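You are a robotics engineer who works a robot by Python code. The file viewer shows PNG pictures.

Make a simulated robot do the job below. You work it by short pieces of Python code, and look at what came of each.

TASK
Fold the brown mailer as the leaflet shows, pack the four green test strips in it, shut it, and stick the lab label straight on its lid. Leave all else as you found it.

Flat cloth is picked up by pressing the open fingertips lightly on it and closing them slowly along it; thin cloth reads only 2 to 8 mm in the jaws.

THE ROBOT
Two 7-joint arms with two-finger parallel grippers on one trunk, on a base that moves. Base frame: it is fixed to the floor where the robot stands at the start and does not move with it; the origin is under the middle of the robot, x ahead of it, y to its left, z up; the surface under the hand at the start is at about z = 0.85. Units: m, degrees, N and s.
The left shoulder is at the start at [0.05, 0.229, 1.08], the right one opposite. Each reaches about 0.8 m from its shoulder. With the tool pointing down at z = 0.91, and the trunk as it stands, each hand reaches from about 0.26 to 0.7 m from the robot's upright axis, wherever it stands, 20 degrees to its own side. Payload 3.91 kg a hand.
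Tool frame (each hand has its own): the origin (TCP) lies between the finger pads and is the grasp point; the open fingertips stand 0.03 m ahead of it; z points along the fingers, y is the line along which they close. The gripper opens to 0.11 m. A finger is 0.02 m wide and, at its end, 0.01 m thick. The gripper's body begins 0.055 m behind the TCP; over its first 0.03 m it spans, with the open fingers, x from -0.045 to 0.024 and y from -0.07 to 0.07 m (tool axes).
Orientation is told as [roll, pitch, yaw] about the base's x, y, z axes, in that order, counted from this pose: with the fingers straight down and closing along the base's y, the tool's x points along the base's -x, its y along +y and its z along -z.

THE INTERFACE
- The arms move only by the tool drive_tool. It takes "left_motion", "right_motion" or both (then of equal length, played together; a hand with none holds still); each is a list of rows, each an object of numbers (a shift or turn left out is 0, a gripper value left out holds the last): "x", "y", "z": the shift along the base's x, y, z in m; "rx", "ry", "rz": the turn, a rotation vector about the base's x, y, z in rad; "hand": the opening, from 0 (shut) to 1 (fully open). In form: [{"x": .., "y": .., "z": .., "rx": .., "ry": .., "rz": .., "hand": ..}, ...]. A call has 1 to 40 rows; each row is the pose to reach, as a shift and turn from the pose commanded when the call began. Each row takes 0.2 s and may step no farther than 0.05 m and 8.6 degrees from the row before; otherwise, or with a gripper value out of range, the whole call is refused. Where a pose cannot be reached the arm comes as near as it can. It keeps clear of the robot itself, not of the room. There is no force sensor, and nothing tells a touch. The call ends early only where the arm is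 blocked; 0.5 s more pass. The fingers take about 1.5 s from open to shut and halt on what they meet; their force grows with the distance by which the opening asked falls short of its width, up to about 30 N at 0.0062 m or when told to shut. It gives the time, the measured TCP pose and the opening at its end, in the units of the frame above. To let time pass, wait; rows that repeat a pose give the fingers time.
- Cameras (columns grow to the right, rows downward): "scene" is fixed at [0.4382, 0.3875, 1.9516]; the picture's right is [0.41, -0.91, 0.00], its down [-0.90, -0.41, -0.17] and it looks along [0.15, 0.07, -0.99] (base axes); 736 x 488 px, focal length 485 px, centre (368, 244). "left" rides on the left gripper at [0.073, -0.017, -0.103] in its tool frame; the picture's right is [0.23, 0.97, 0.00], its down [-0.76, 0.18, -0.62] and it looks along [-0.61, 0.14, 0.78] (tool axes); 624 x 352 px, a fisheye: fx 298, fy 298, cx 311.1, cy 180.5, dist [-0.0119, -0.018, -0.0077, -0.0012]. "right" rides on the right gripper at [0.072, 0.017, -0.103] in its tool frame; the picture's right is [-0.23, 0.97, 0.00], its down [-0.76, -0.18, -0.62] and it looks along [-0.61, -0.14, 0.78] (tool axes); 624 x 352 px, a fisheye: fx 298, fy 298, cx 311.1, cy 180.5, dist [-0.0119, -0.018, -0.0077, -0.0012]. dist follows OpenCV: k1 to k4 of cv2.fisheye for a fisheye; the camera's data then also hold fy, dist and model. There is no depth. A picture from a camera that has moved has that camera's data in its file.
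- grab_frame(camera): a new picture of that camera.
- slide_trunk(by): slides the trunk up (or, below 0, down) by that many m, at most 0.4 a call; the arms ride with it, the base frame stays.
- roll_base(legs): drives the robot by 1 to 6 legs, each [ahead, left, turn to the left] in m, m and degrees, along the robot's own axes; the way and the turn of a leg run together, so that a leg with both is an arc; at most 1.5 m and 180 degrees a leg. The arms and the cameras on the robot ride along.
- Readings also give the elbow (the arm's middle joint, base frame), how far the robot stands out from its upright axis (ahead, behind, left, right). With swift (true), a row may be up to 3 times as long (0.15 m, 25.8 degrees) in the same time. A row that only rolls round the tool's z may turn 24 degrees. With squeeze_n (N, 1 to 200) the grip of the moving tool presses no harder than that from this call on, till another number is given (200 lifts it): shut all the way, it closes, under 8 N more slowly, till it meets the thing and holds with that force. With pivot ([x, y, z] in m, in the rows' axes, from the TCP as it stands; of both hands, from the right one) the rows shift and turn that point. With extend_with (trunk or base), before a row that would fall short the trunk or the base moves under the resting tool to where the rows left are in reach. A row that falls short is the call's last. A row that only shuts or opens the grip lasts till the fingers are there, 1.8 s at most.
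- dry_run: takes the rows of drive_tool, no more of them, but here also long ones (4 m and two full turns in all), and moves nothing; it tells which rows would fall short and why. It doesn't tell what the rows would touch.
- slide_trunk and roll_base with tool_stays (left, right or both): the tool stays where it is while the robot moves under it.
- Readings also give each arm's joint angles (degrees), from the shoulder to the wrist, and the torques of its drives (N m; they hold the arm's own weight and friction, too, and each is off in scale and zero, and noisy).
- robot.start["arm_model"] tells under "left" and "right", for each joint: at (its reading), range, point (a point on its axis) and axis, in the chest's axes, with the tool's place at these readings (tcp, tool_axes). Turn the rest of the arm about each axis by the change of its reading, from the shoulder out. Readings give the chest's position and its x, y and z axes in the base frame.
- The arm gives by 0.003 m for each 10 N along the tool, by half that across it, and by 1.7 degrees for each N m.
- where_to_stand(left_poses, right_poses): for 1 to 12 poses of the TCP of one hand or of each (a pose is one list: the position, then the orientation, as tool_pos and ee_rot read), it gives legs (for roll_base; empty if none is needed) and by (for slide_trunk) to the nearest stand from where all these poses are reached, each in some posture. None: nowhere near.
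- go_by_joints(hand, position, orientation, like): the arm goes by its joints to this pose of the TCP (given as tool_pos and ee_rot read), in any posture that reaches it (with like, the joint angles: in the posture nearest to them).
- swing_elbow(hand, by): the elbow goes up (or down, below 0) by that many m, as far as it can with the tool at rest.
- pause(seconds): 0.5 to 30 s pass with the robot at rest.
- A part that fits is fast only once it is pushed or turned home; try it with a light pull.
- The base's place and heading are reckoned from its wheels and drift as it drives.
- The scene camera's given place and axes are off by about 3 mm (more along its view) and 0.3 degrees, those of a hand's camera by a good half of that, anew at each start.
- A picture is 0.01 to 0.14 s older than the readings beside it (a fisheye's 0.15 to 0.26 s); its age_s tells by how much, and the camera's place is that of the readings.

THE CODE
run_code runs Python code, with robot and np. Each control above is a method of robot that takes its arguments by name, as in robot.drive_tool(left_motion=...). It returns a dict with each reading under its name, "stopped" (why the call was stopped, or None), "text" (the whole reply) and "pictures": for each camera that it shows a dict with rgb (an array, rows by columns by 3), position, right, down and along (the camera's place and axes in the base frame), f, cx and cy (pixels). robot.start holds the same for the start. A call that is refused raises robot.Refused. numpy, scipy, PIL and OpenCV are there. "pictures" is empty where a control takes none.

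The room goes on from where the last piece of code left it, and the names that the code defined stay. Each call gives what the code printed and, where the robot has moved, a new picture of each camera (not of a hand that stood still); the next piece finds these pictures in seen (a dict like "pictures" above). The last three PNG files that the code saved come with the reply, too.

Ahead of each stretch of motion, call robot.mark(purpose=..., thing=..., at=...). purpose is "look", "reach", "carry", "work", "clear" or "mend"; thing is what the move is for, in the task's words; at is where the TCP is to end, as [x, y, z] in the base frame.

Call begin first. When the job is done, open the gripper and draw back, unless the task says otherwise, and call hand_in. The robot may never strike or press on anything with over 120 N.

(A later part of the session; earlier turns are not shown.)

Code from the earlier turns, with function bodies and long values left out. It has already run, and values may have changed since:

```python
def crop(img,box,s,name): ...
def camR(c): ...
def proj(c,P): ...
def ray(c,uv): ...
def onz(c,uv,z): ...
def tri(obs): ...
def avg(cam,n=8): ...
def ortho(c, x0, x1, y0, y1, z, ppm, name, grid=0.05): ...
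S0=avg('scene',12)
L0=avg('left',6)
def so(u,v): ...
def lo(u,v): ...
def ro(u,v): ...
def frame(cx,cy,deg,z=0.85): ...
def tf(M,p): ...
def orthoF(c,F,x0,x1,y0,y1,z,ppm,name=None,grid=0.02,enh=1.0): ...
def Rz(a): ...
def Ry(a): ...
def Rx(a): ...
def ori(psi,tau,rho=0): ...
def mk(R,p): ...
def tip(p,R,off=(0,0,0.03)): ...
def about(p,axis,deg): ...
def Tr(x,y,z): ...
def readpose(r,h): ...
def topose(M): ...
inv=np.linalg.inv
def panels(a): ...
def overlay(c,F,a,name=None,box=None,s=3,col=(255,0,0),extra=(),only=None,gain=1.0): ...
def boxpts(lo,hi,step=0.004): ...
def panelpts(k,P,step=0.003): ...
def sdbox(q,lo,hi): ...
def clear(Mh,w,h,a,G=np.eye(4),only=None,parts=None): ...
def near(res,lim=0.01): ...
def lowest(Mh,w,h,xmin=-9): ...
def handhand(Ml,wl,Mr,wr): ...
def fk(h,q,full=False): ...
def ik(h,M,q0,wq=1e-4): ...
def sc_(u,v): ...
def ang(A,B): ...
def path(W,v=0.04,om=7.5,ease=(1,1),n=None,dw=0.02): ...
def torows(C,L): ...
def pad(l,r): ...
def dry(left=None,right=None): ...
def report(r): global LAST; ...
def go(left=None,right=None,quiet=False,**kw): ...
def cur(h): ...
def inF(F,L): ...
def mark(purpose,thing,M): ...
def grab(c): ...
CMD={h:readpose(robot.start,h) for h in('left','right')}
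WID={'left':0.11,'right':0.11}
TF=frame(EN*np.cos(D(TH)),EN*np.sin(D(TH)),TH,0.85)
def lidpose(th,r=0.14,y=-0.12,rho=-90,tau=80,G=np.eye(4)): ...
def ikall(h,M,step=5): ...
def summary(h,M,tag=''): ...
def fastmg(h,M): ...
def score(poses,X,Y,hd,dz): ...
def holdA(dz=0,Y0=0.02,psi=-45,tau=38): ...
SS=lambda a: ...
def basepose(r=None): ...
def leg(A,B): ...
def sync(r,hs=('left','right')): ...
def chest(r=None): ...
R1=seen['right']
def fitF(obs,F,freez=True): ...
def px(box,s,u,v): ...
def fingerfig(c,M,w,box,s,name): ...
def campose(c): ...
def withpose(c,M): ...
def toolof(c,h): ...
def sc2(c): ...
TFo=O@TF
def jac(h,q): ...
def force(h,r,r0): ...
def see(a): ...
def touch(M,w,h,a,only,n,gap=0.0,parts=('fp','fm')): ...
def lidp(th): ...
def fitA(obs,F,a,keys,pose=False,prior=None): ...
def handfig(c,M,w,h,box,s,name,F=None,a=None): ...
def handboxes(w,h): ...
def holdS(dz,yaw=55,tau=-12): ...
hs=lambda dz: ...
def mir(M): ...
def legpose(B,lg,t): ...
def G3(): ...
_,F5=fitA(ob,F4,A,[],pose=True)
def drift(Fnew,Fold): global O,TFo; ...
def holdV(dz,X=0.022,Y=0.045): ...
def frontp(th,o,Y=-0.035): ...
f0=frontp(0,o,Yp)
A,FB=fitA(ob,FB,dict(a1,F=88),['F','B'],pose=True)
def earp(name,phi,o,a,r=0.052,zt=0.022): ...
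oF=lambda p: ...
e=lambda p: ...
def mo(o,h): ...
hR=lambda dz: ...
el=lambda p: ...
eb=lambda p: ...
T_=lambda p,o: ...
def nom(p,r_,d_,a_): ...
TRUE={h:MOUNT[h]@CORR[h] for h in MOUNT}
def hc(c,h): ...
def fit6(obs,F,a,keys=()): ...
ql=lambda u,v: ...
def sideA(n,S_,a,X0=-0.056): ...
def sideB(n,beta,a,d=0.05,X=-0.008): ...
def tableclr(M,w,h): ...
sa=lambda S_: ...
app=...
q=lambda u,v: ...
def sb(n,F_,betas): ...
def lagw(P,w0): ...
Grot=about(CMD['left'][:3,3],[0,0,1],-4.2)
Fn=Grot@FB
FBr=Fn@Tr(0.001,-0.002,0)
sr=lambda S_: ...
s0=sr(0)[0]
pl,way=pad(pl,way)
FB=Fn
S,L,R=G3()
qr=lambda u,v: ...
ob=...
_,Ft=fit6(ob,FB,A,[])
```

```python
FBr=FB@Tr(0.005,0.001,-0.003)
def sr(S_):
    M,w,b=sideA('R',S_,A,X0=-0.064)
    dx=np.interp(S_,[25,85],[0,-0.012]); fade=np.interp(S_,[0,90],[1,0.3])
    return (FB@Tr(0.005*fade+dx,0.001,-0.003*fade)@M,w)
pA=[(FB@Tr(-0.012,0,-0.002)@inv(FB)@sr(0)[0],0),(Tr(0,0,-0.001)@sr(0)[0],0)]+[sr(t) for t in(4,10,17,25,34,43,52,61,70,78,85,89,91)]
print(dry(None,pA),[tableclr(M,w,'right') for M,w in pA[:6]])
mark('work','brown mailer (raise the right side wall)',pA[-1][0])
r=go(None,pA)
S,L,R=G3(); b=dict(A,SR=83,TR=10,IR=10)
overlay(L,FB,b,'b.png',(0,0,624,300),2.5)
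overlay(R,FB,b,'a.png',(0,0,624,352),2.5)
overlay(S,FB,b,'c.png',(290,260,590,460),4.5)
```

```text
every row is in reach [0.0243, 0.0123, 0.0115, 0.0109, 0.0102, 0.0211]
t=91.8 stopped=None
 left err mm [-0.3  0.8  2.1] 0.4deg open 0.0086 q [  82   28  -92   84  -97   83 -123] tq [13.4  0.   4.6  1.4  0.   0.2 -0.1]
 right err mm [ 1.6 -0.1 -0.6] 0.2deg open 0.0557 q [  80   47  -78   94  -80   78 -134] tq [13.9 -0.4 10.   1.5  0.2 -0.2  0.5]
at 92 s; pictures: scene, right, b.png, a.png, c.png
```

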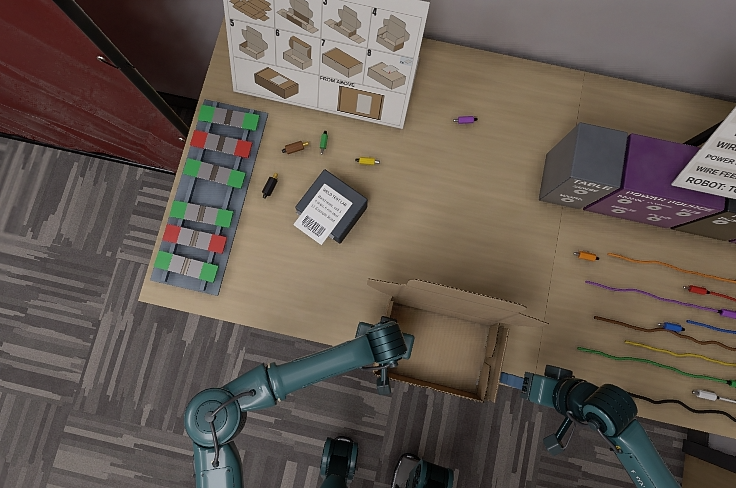

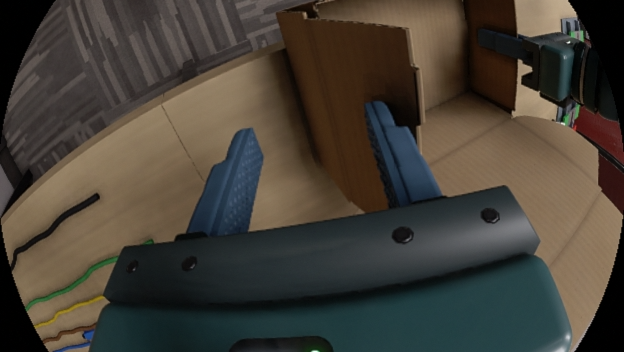

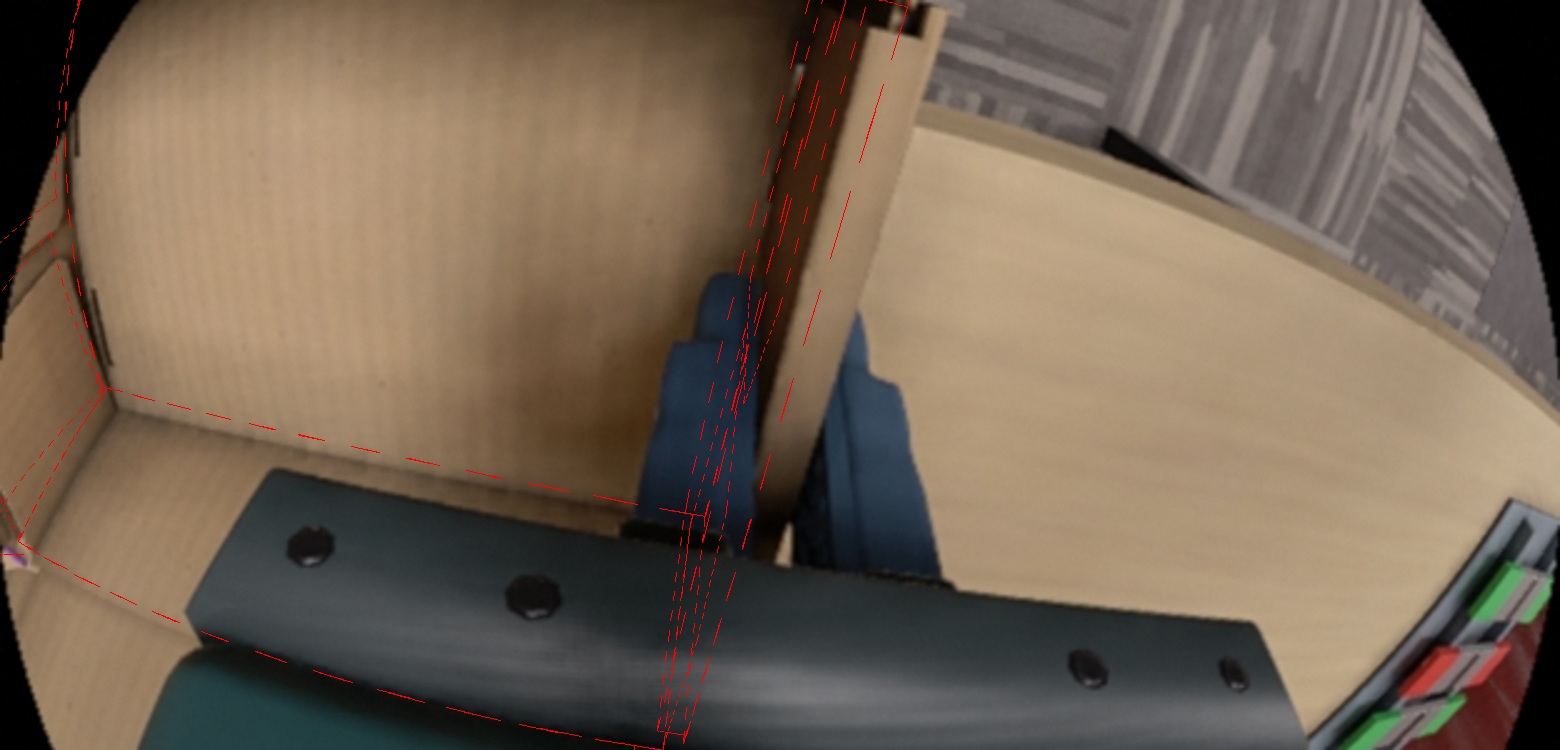

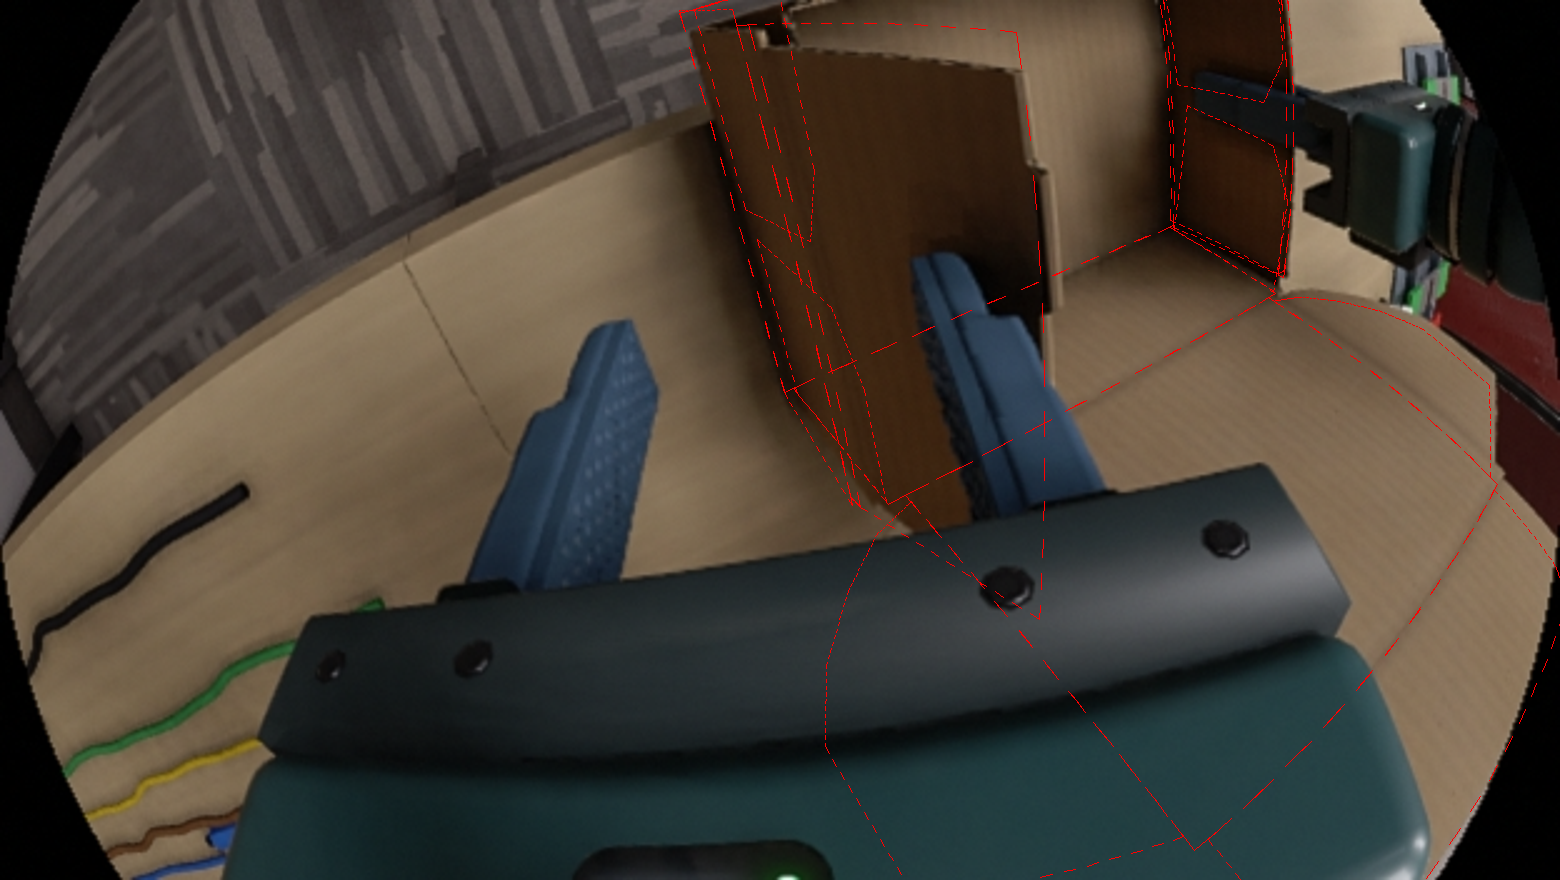

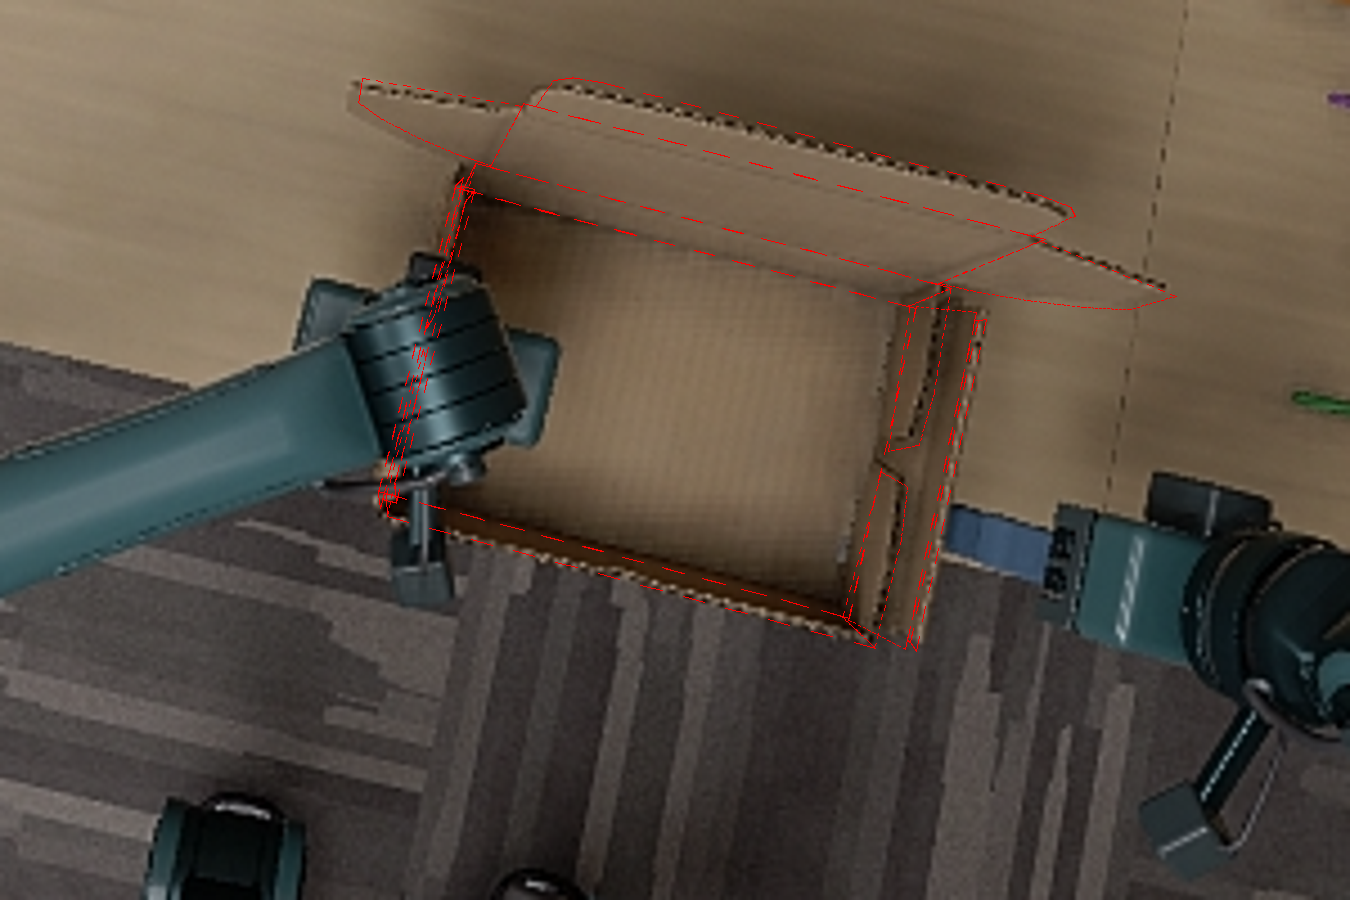

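```python
FB=FB@mk(Rz(0.8),[0.002,0.0025,0])
FBr=FB@Tr(-0.010,-0.001,0)
pB=sb('R',FBr,(8,19,31,43,55,67,78,87,92))
pB=[(M,w if abs(w-0.056)>0.003 else 0.056) for M,w in pB]
print([round(w,4) for M,w in pB],dry(None,pB))
mark('work','brown mailer (roll the right side wall)',pB[-1][0])
r=go(None,pB)
S,L,R=G3(); b=dict(A,SR=90,TR=90,IR=2)
overlay(R,FB,b,'a.png',(0,0,624,352),2.5)
overlay(S,FB,b,'c.png',(290,260,590,460),4.5)
```

```text
[0.056, 0.056, 0.056, 0.056, 0.056, 0.056, 0.0617, 0.0608, 0.0596] every row is in reach
t=94.3 stopped=None
 left err mm [0.1 1.  2.5] 0.3deg open 0.0085 q [  82   28  -92   84  -97   83 -123] tq [13.6  0.3  4.4  1.9 -0.2  0.   0. ]
 right err mm [-0.1  0.9  1.9] 0.6deg open 0.0598 q [  78   36  -83   91  -89   75 -127] tq [13.8  0.   8.   0.9 -0.2  0.2  0.4]
at 94 s; pictures: scene, right, a.png, c.png
```

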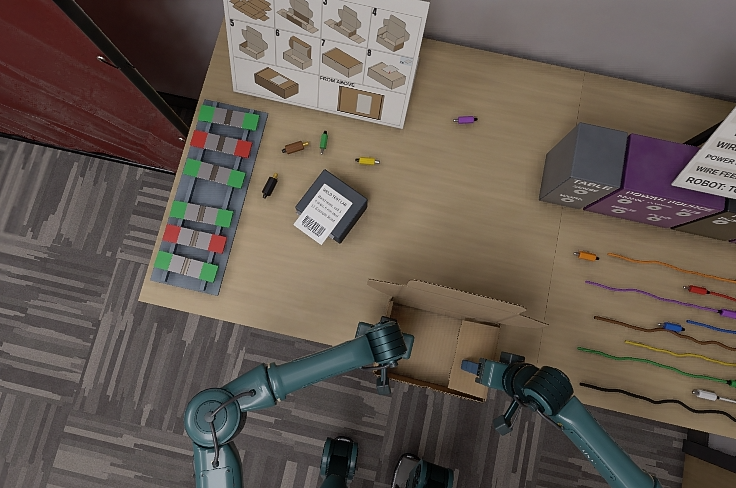

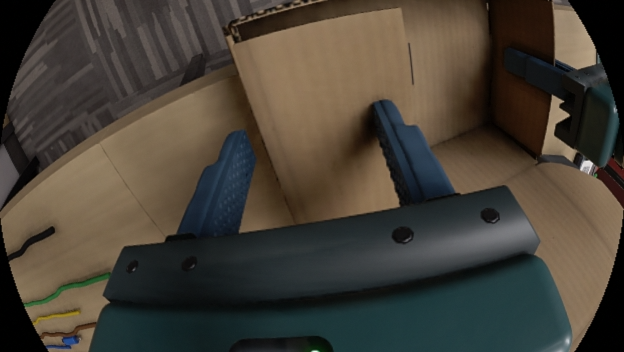

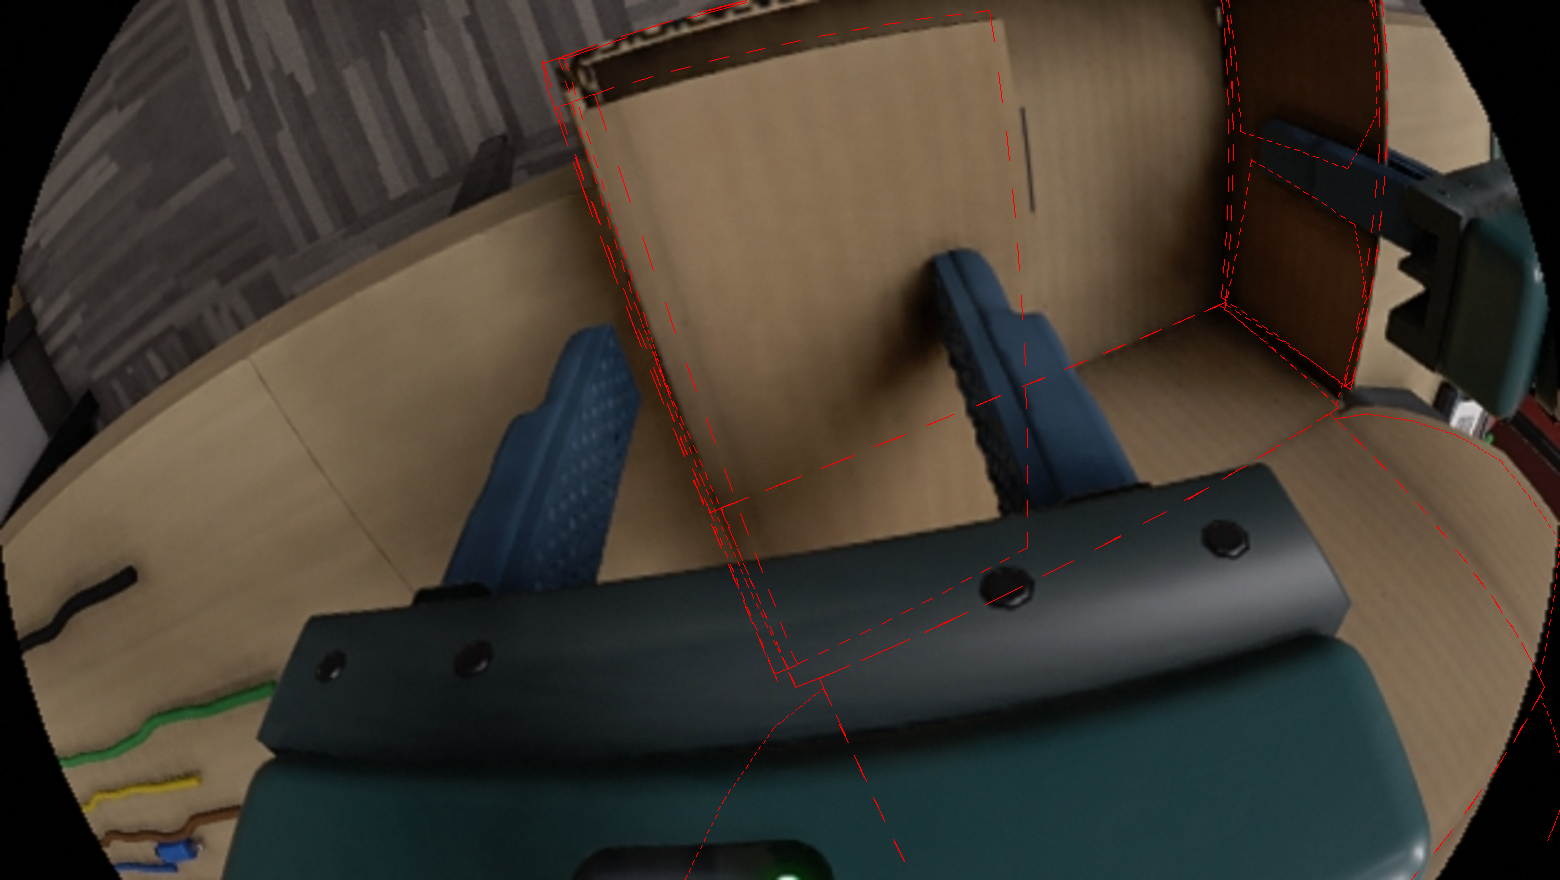

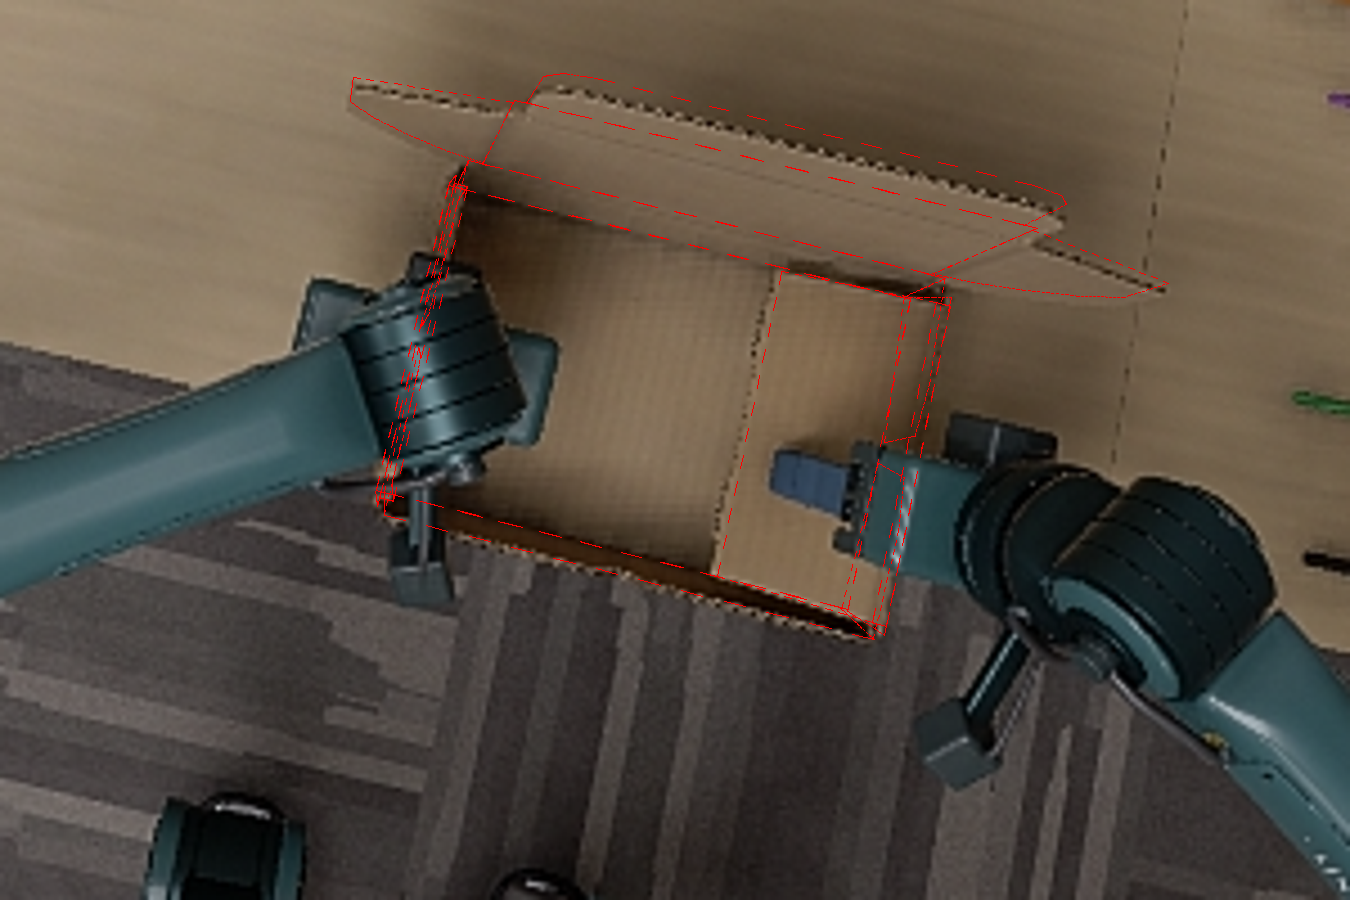

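```python
FBr=FB@Tr(-0.010,0.001,0)
pB=sb('R',FBr,(98,107,116,125,134,143,151,159,166,172,177,180))
pB=lagw(pB,WID['right']); pB.append((pB[-1][0],0.0))
print(dry(None,pB))
mark('work','brown mailer (lock the right side wall)',pB[-1][0])
r=go(None,pB)
A.update(SR=90,TR=90,IR=90,B=84.3)
S,L,R=G3()
overlay(R,FB,None,'a.png',(0,0,624,300),2.5,gain=1.6)
overlay(L,FB,None,'b.png',(0,0,624,300),2.5)
overlay(S,FB,A,'c.png',(290,260,590,460),4.5)
```

```text
every row is in reach
t=97.0 stopped=None
 left err mm [-0.6  0.5  3.9] 0.5deg open 0.0085 q [  82   27  -92   84  -97   83 -123] tq [13.6  1.1  4.2  1.1 -0.4  0.6 -0.1]
 right err mm [-1.   4.2  3.8] 1.6deg open 0.0215 q [  80   29  -91   87  -97   83 -122] tq [12.6  3.5  3.5 -2.3 -1.4  1.2  0.4]
at 97 s; pictures: scene, right, a.png, b.png, c.png
```

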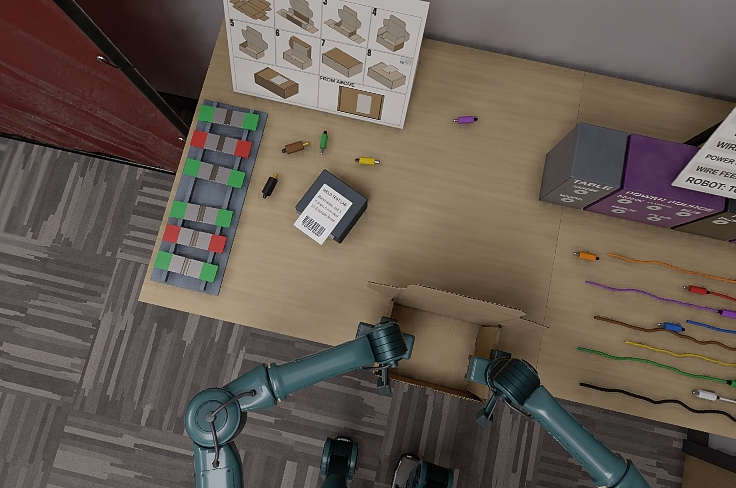

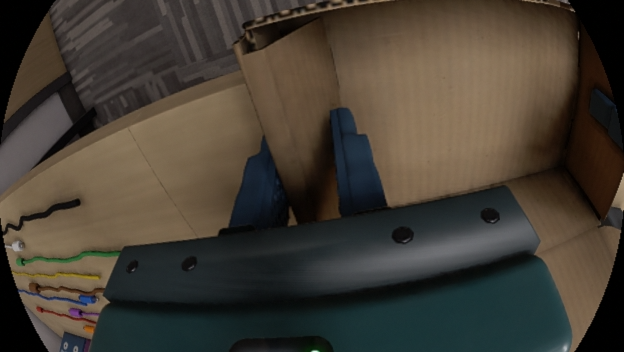

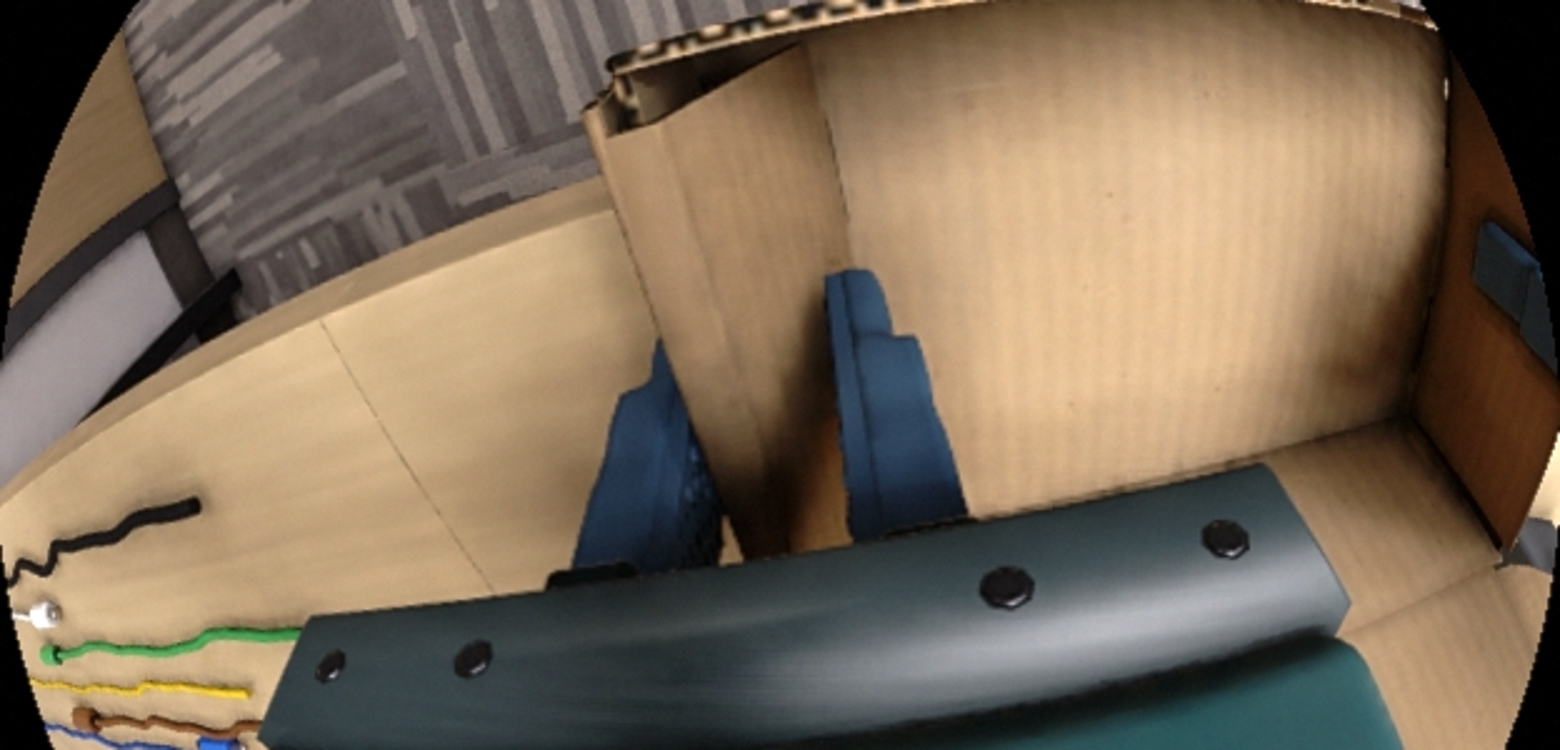

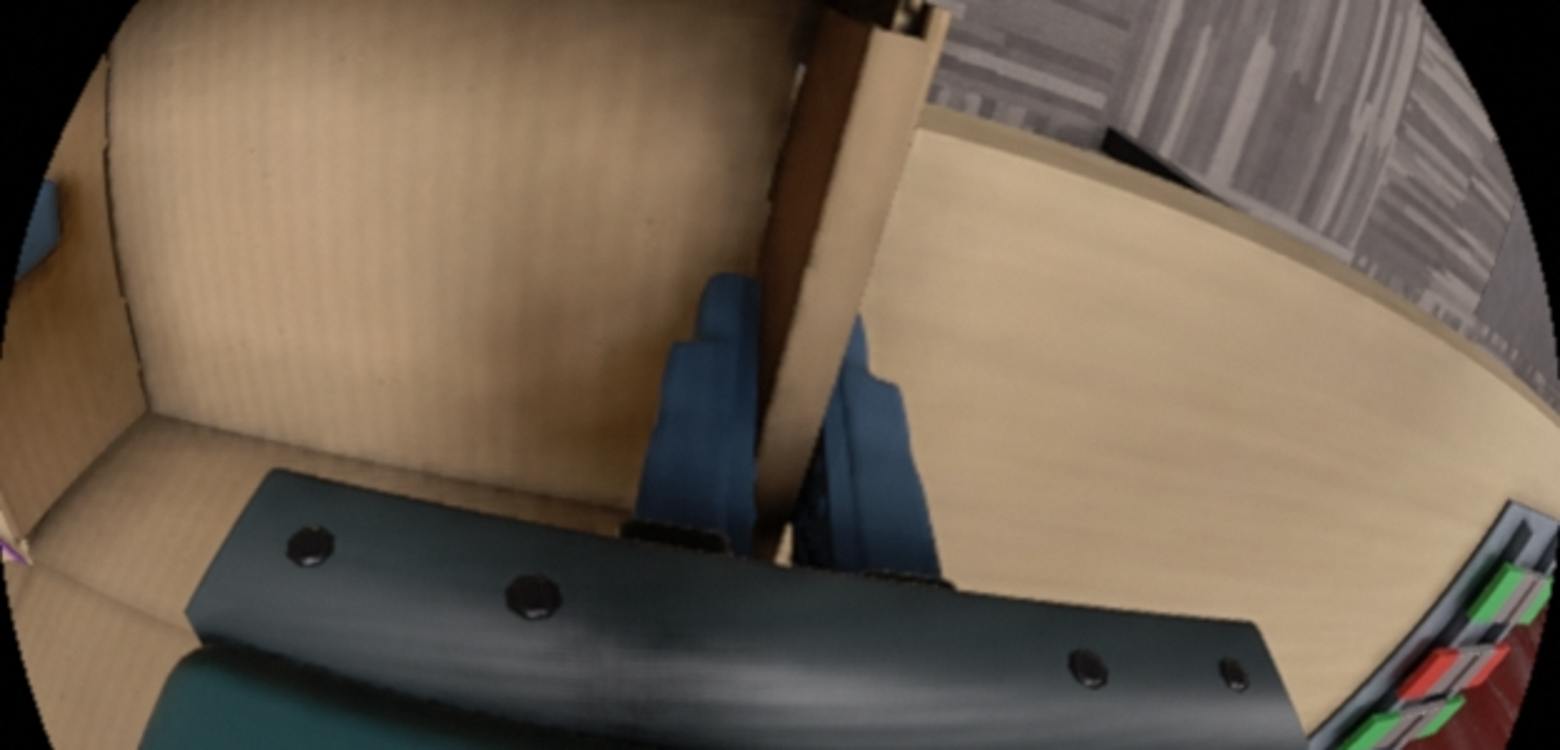

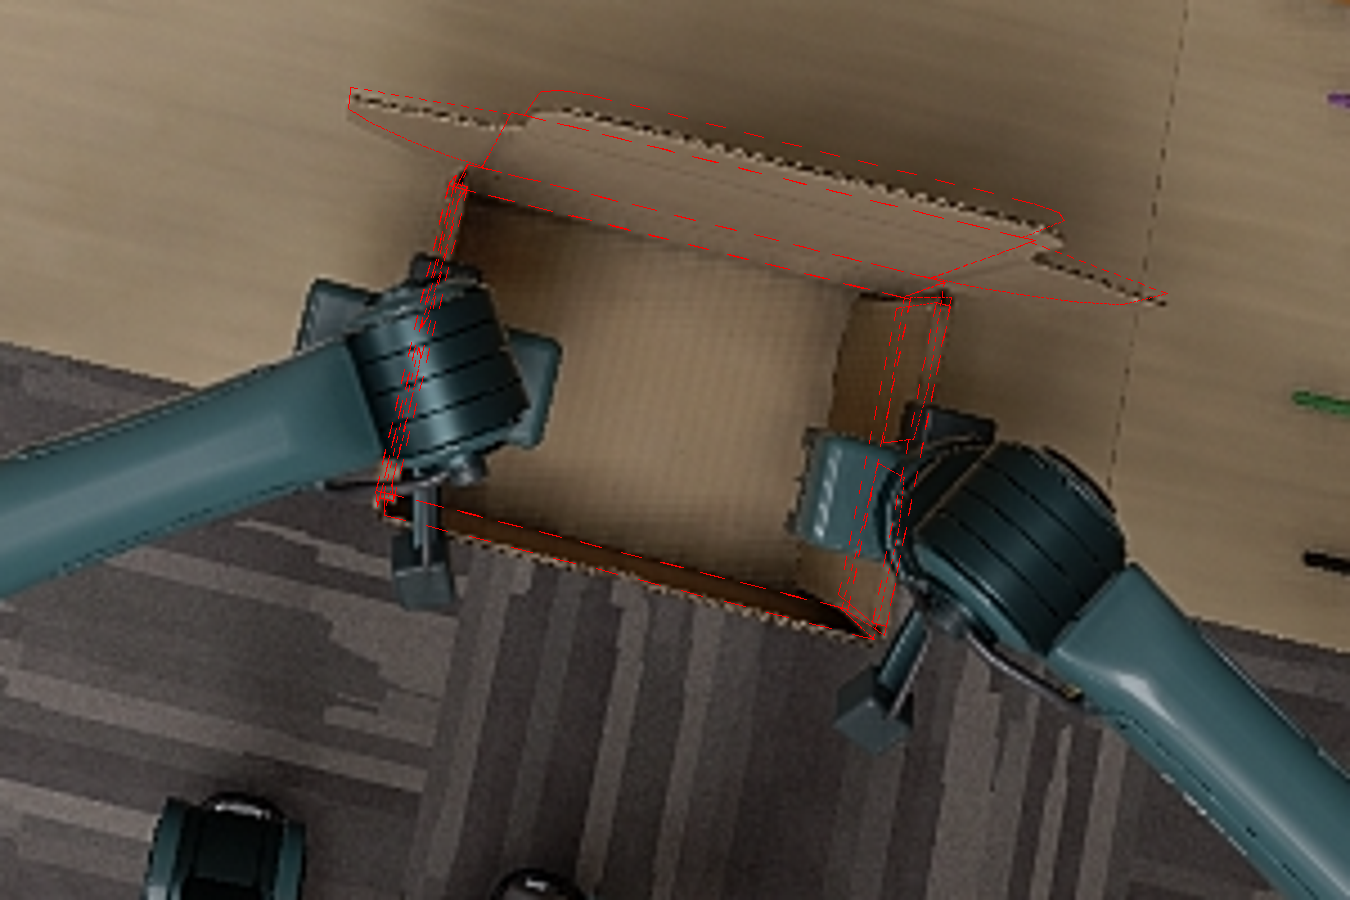

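```python
def pinR(w,z,tau=0,dy=0.0):
    R_=mo((90,tau,-90),'right')
    return (FB@tip([-0.016,-0.1185+dy,z],R_,(0,-w/2,0.03)),w)
print(tf(inv(FB)@R['tool'],[[0,-0.0108,0.03],[0,0.0108,0.03]]))
p1=[pinR(0.031,0.028,0),pinR(0.034,0.022,2),pinR(0.034,0.015,4),pinR(0.034,0.0125,5)]
p2=[(pinR(w,z,t)[0],wc) for w,z,t,wc in((0.029,0.013,6,0.030),(0.023,0.014,7,0.025),(0.017,0.0155,6,0.019),(0.012,0.0165,3,0.012),(0.009,0.017,0,0.0))]
print(dry(None,p1+p2))
mark('mend','brown mailer (lock the right side wall)',p2[-1][0])
r=go(None,p1+p2+[p2[-1]])
S,L,R=G3()
overlay(R,FB,None,'a.png',(0,0,624,300),2.5,gain=1.6)
overlay(L,FB,None,'b.png',(0,0,624,300),2.5)
```

```text
[[-0.0165 -0.1201  0.0275]
 [-0.0166 -0.0985  0.0282]]
every row is in reach
t=99.5 stopped=None
 left err mm [-0.5  0.7  3.9] 0.4deg open 0.0085 q [  82   27  -92   84  -97   83 -123] tq [13.6  0.3  4.4  1.  -0.1  0.4 -0.1]
 right err mm [ 2.2 -0.6  0.5] 0.2deg open 0.0089 q [  80   28  -92   86  -99   83 -121] tq [14.4 -2.2  8.5  0.7  0.1  0.1  0.3]
at 99 s; pictures: scene, right, a.png, b.png
```

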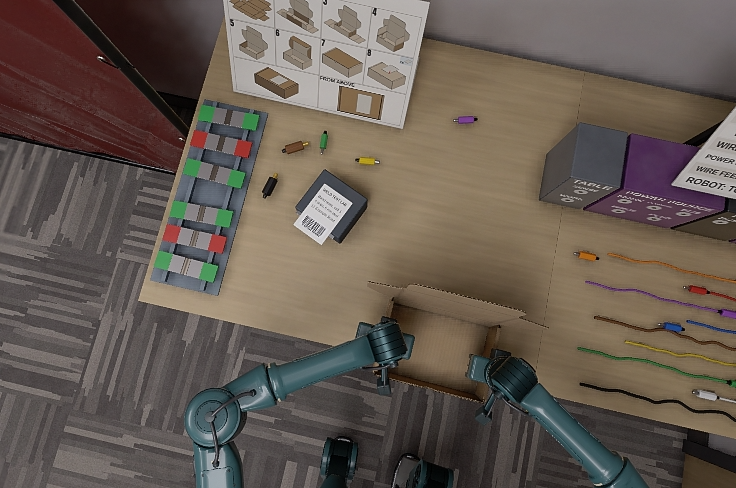

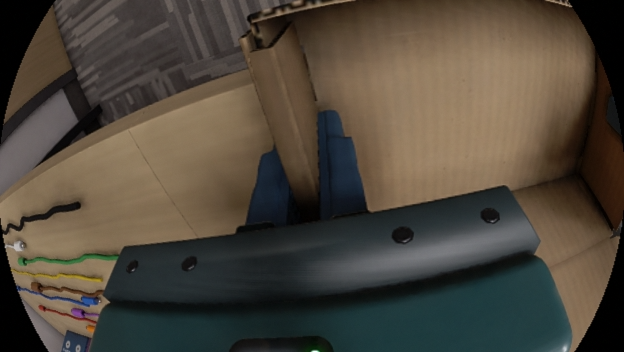

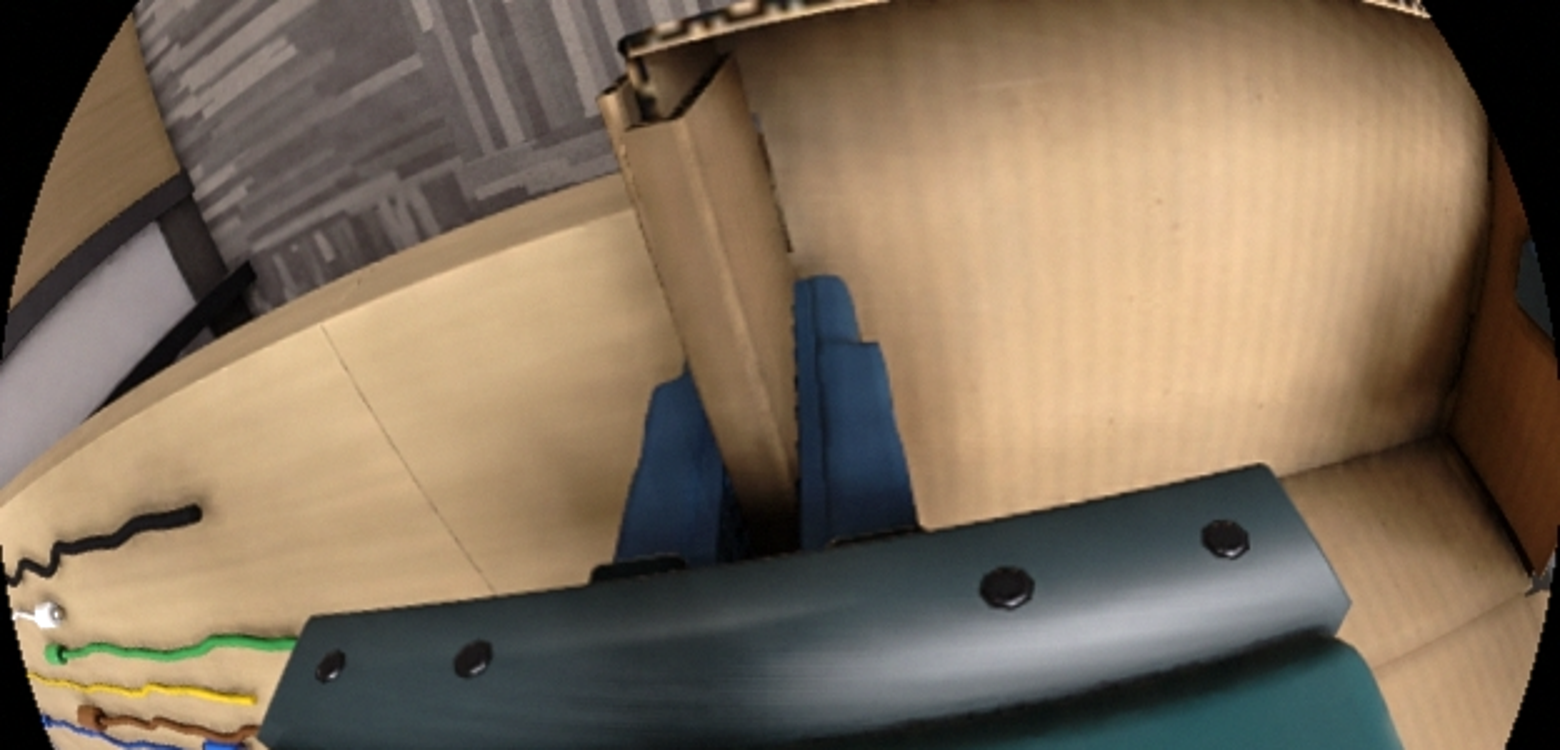

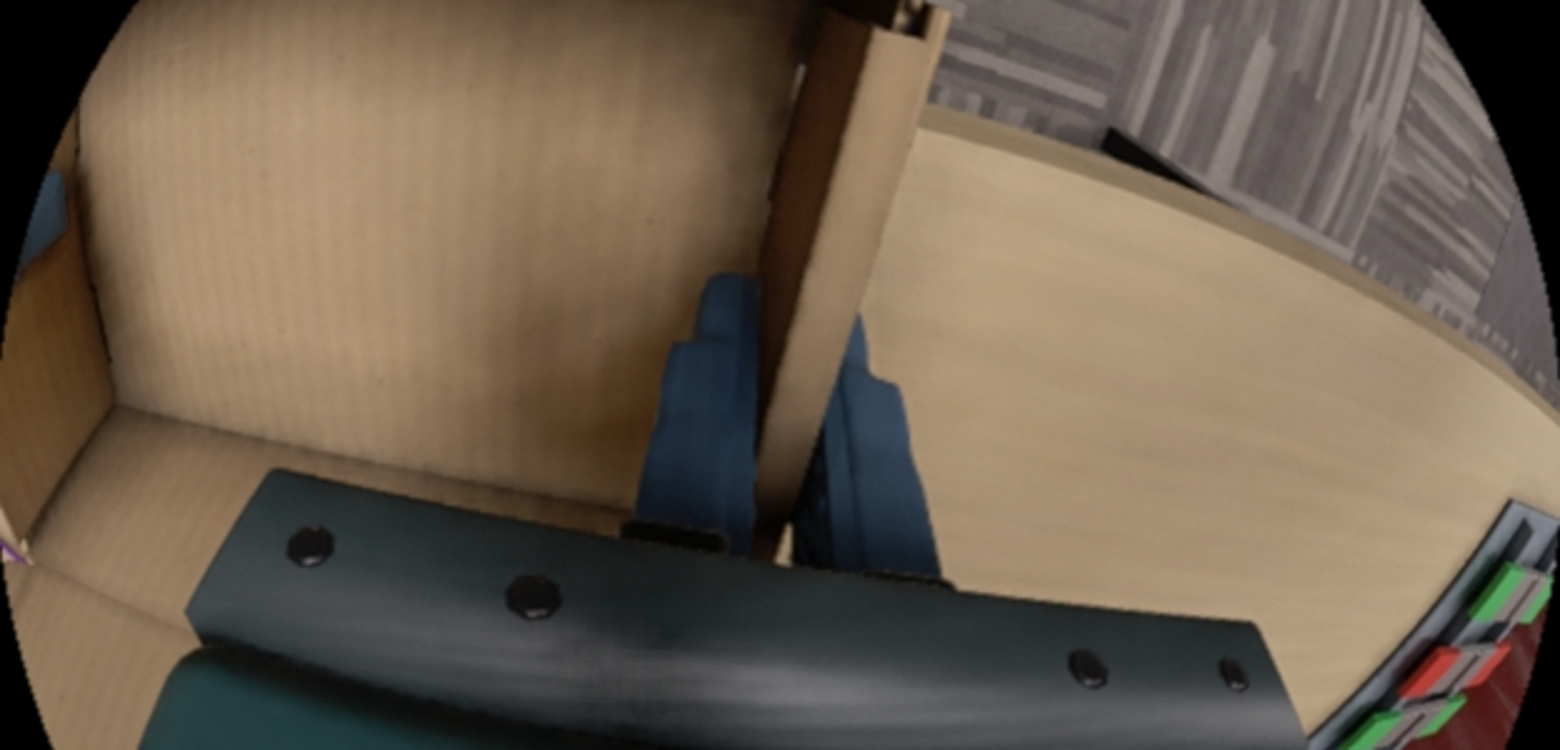

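```python
c1=withpose(R,F5@Tr(-0.003,0,-0.001)@f0@TRUE['right']); c2=withpose(L,app[-1][0]@TRUE['left']); c3=withpose(R,way[-1][0]@TRUE['right'])
for nm,o_ in(('near-left',[(c1,(394,26)),(c2,(561,238))]),('far-left',[(c1,(367,107)),(c3,(406,58))]),('near-right',[(c1,(6,265)),(c3,(22,327))])):
    p,e_=tri(o_); print(nm,tf(inv(TFo),p),np.round(e_,1))
orthoF(S0,TF,0.0,0.56,0.35,0.85,0.02,2600,'a.png',grid=0.02)
crop(L0['rgb'],(475,145,565,265),9,'b.png'); crop(R1['rgb'],(490,100,585,220),9,'c.png')
```

```text
near-left [ 0.2783  0.8035 -0.4493] [0.8 1.1]
far-left [ 0.7163  0.8087 -0.4502] [0.6 0.6]
near-right [-0.5655  0.4872  0.3617] [14334.9 14390.5]
at 99 s; pictures: a.png, b.png, c.png
```

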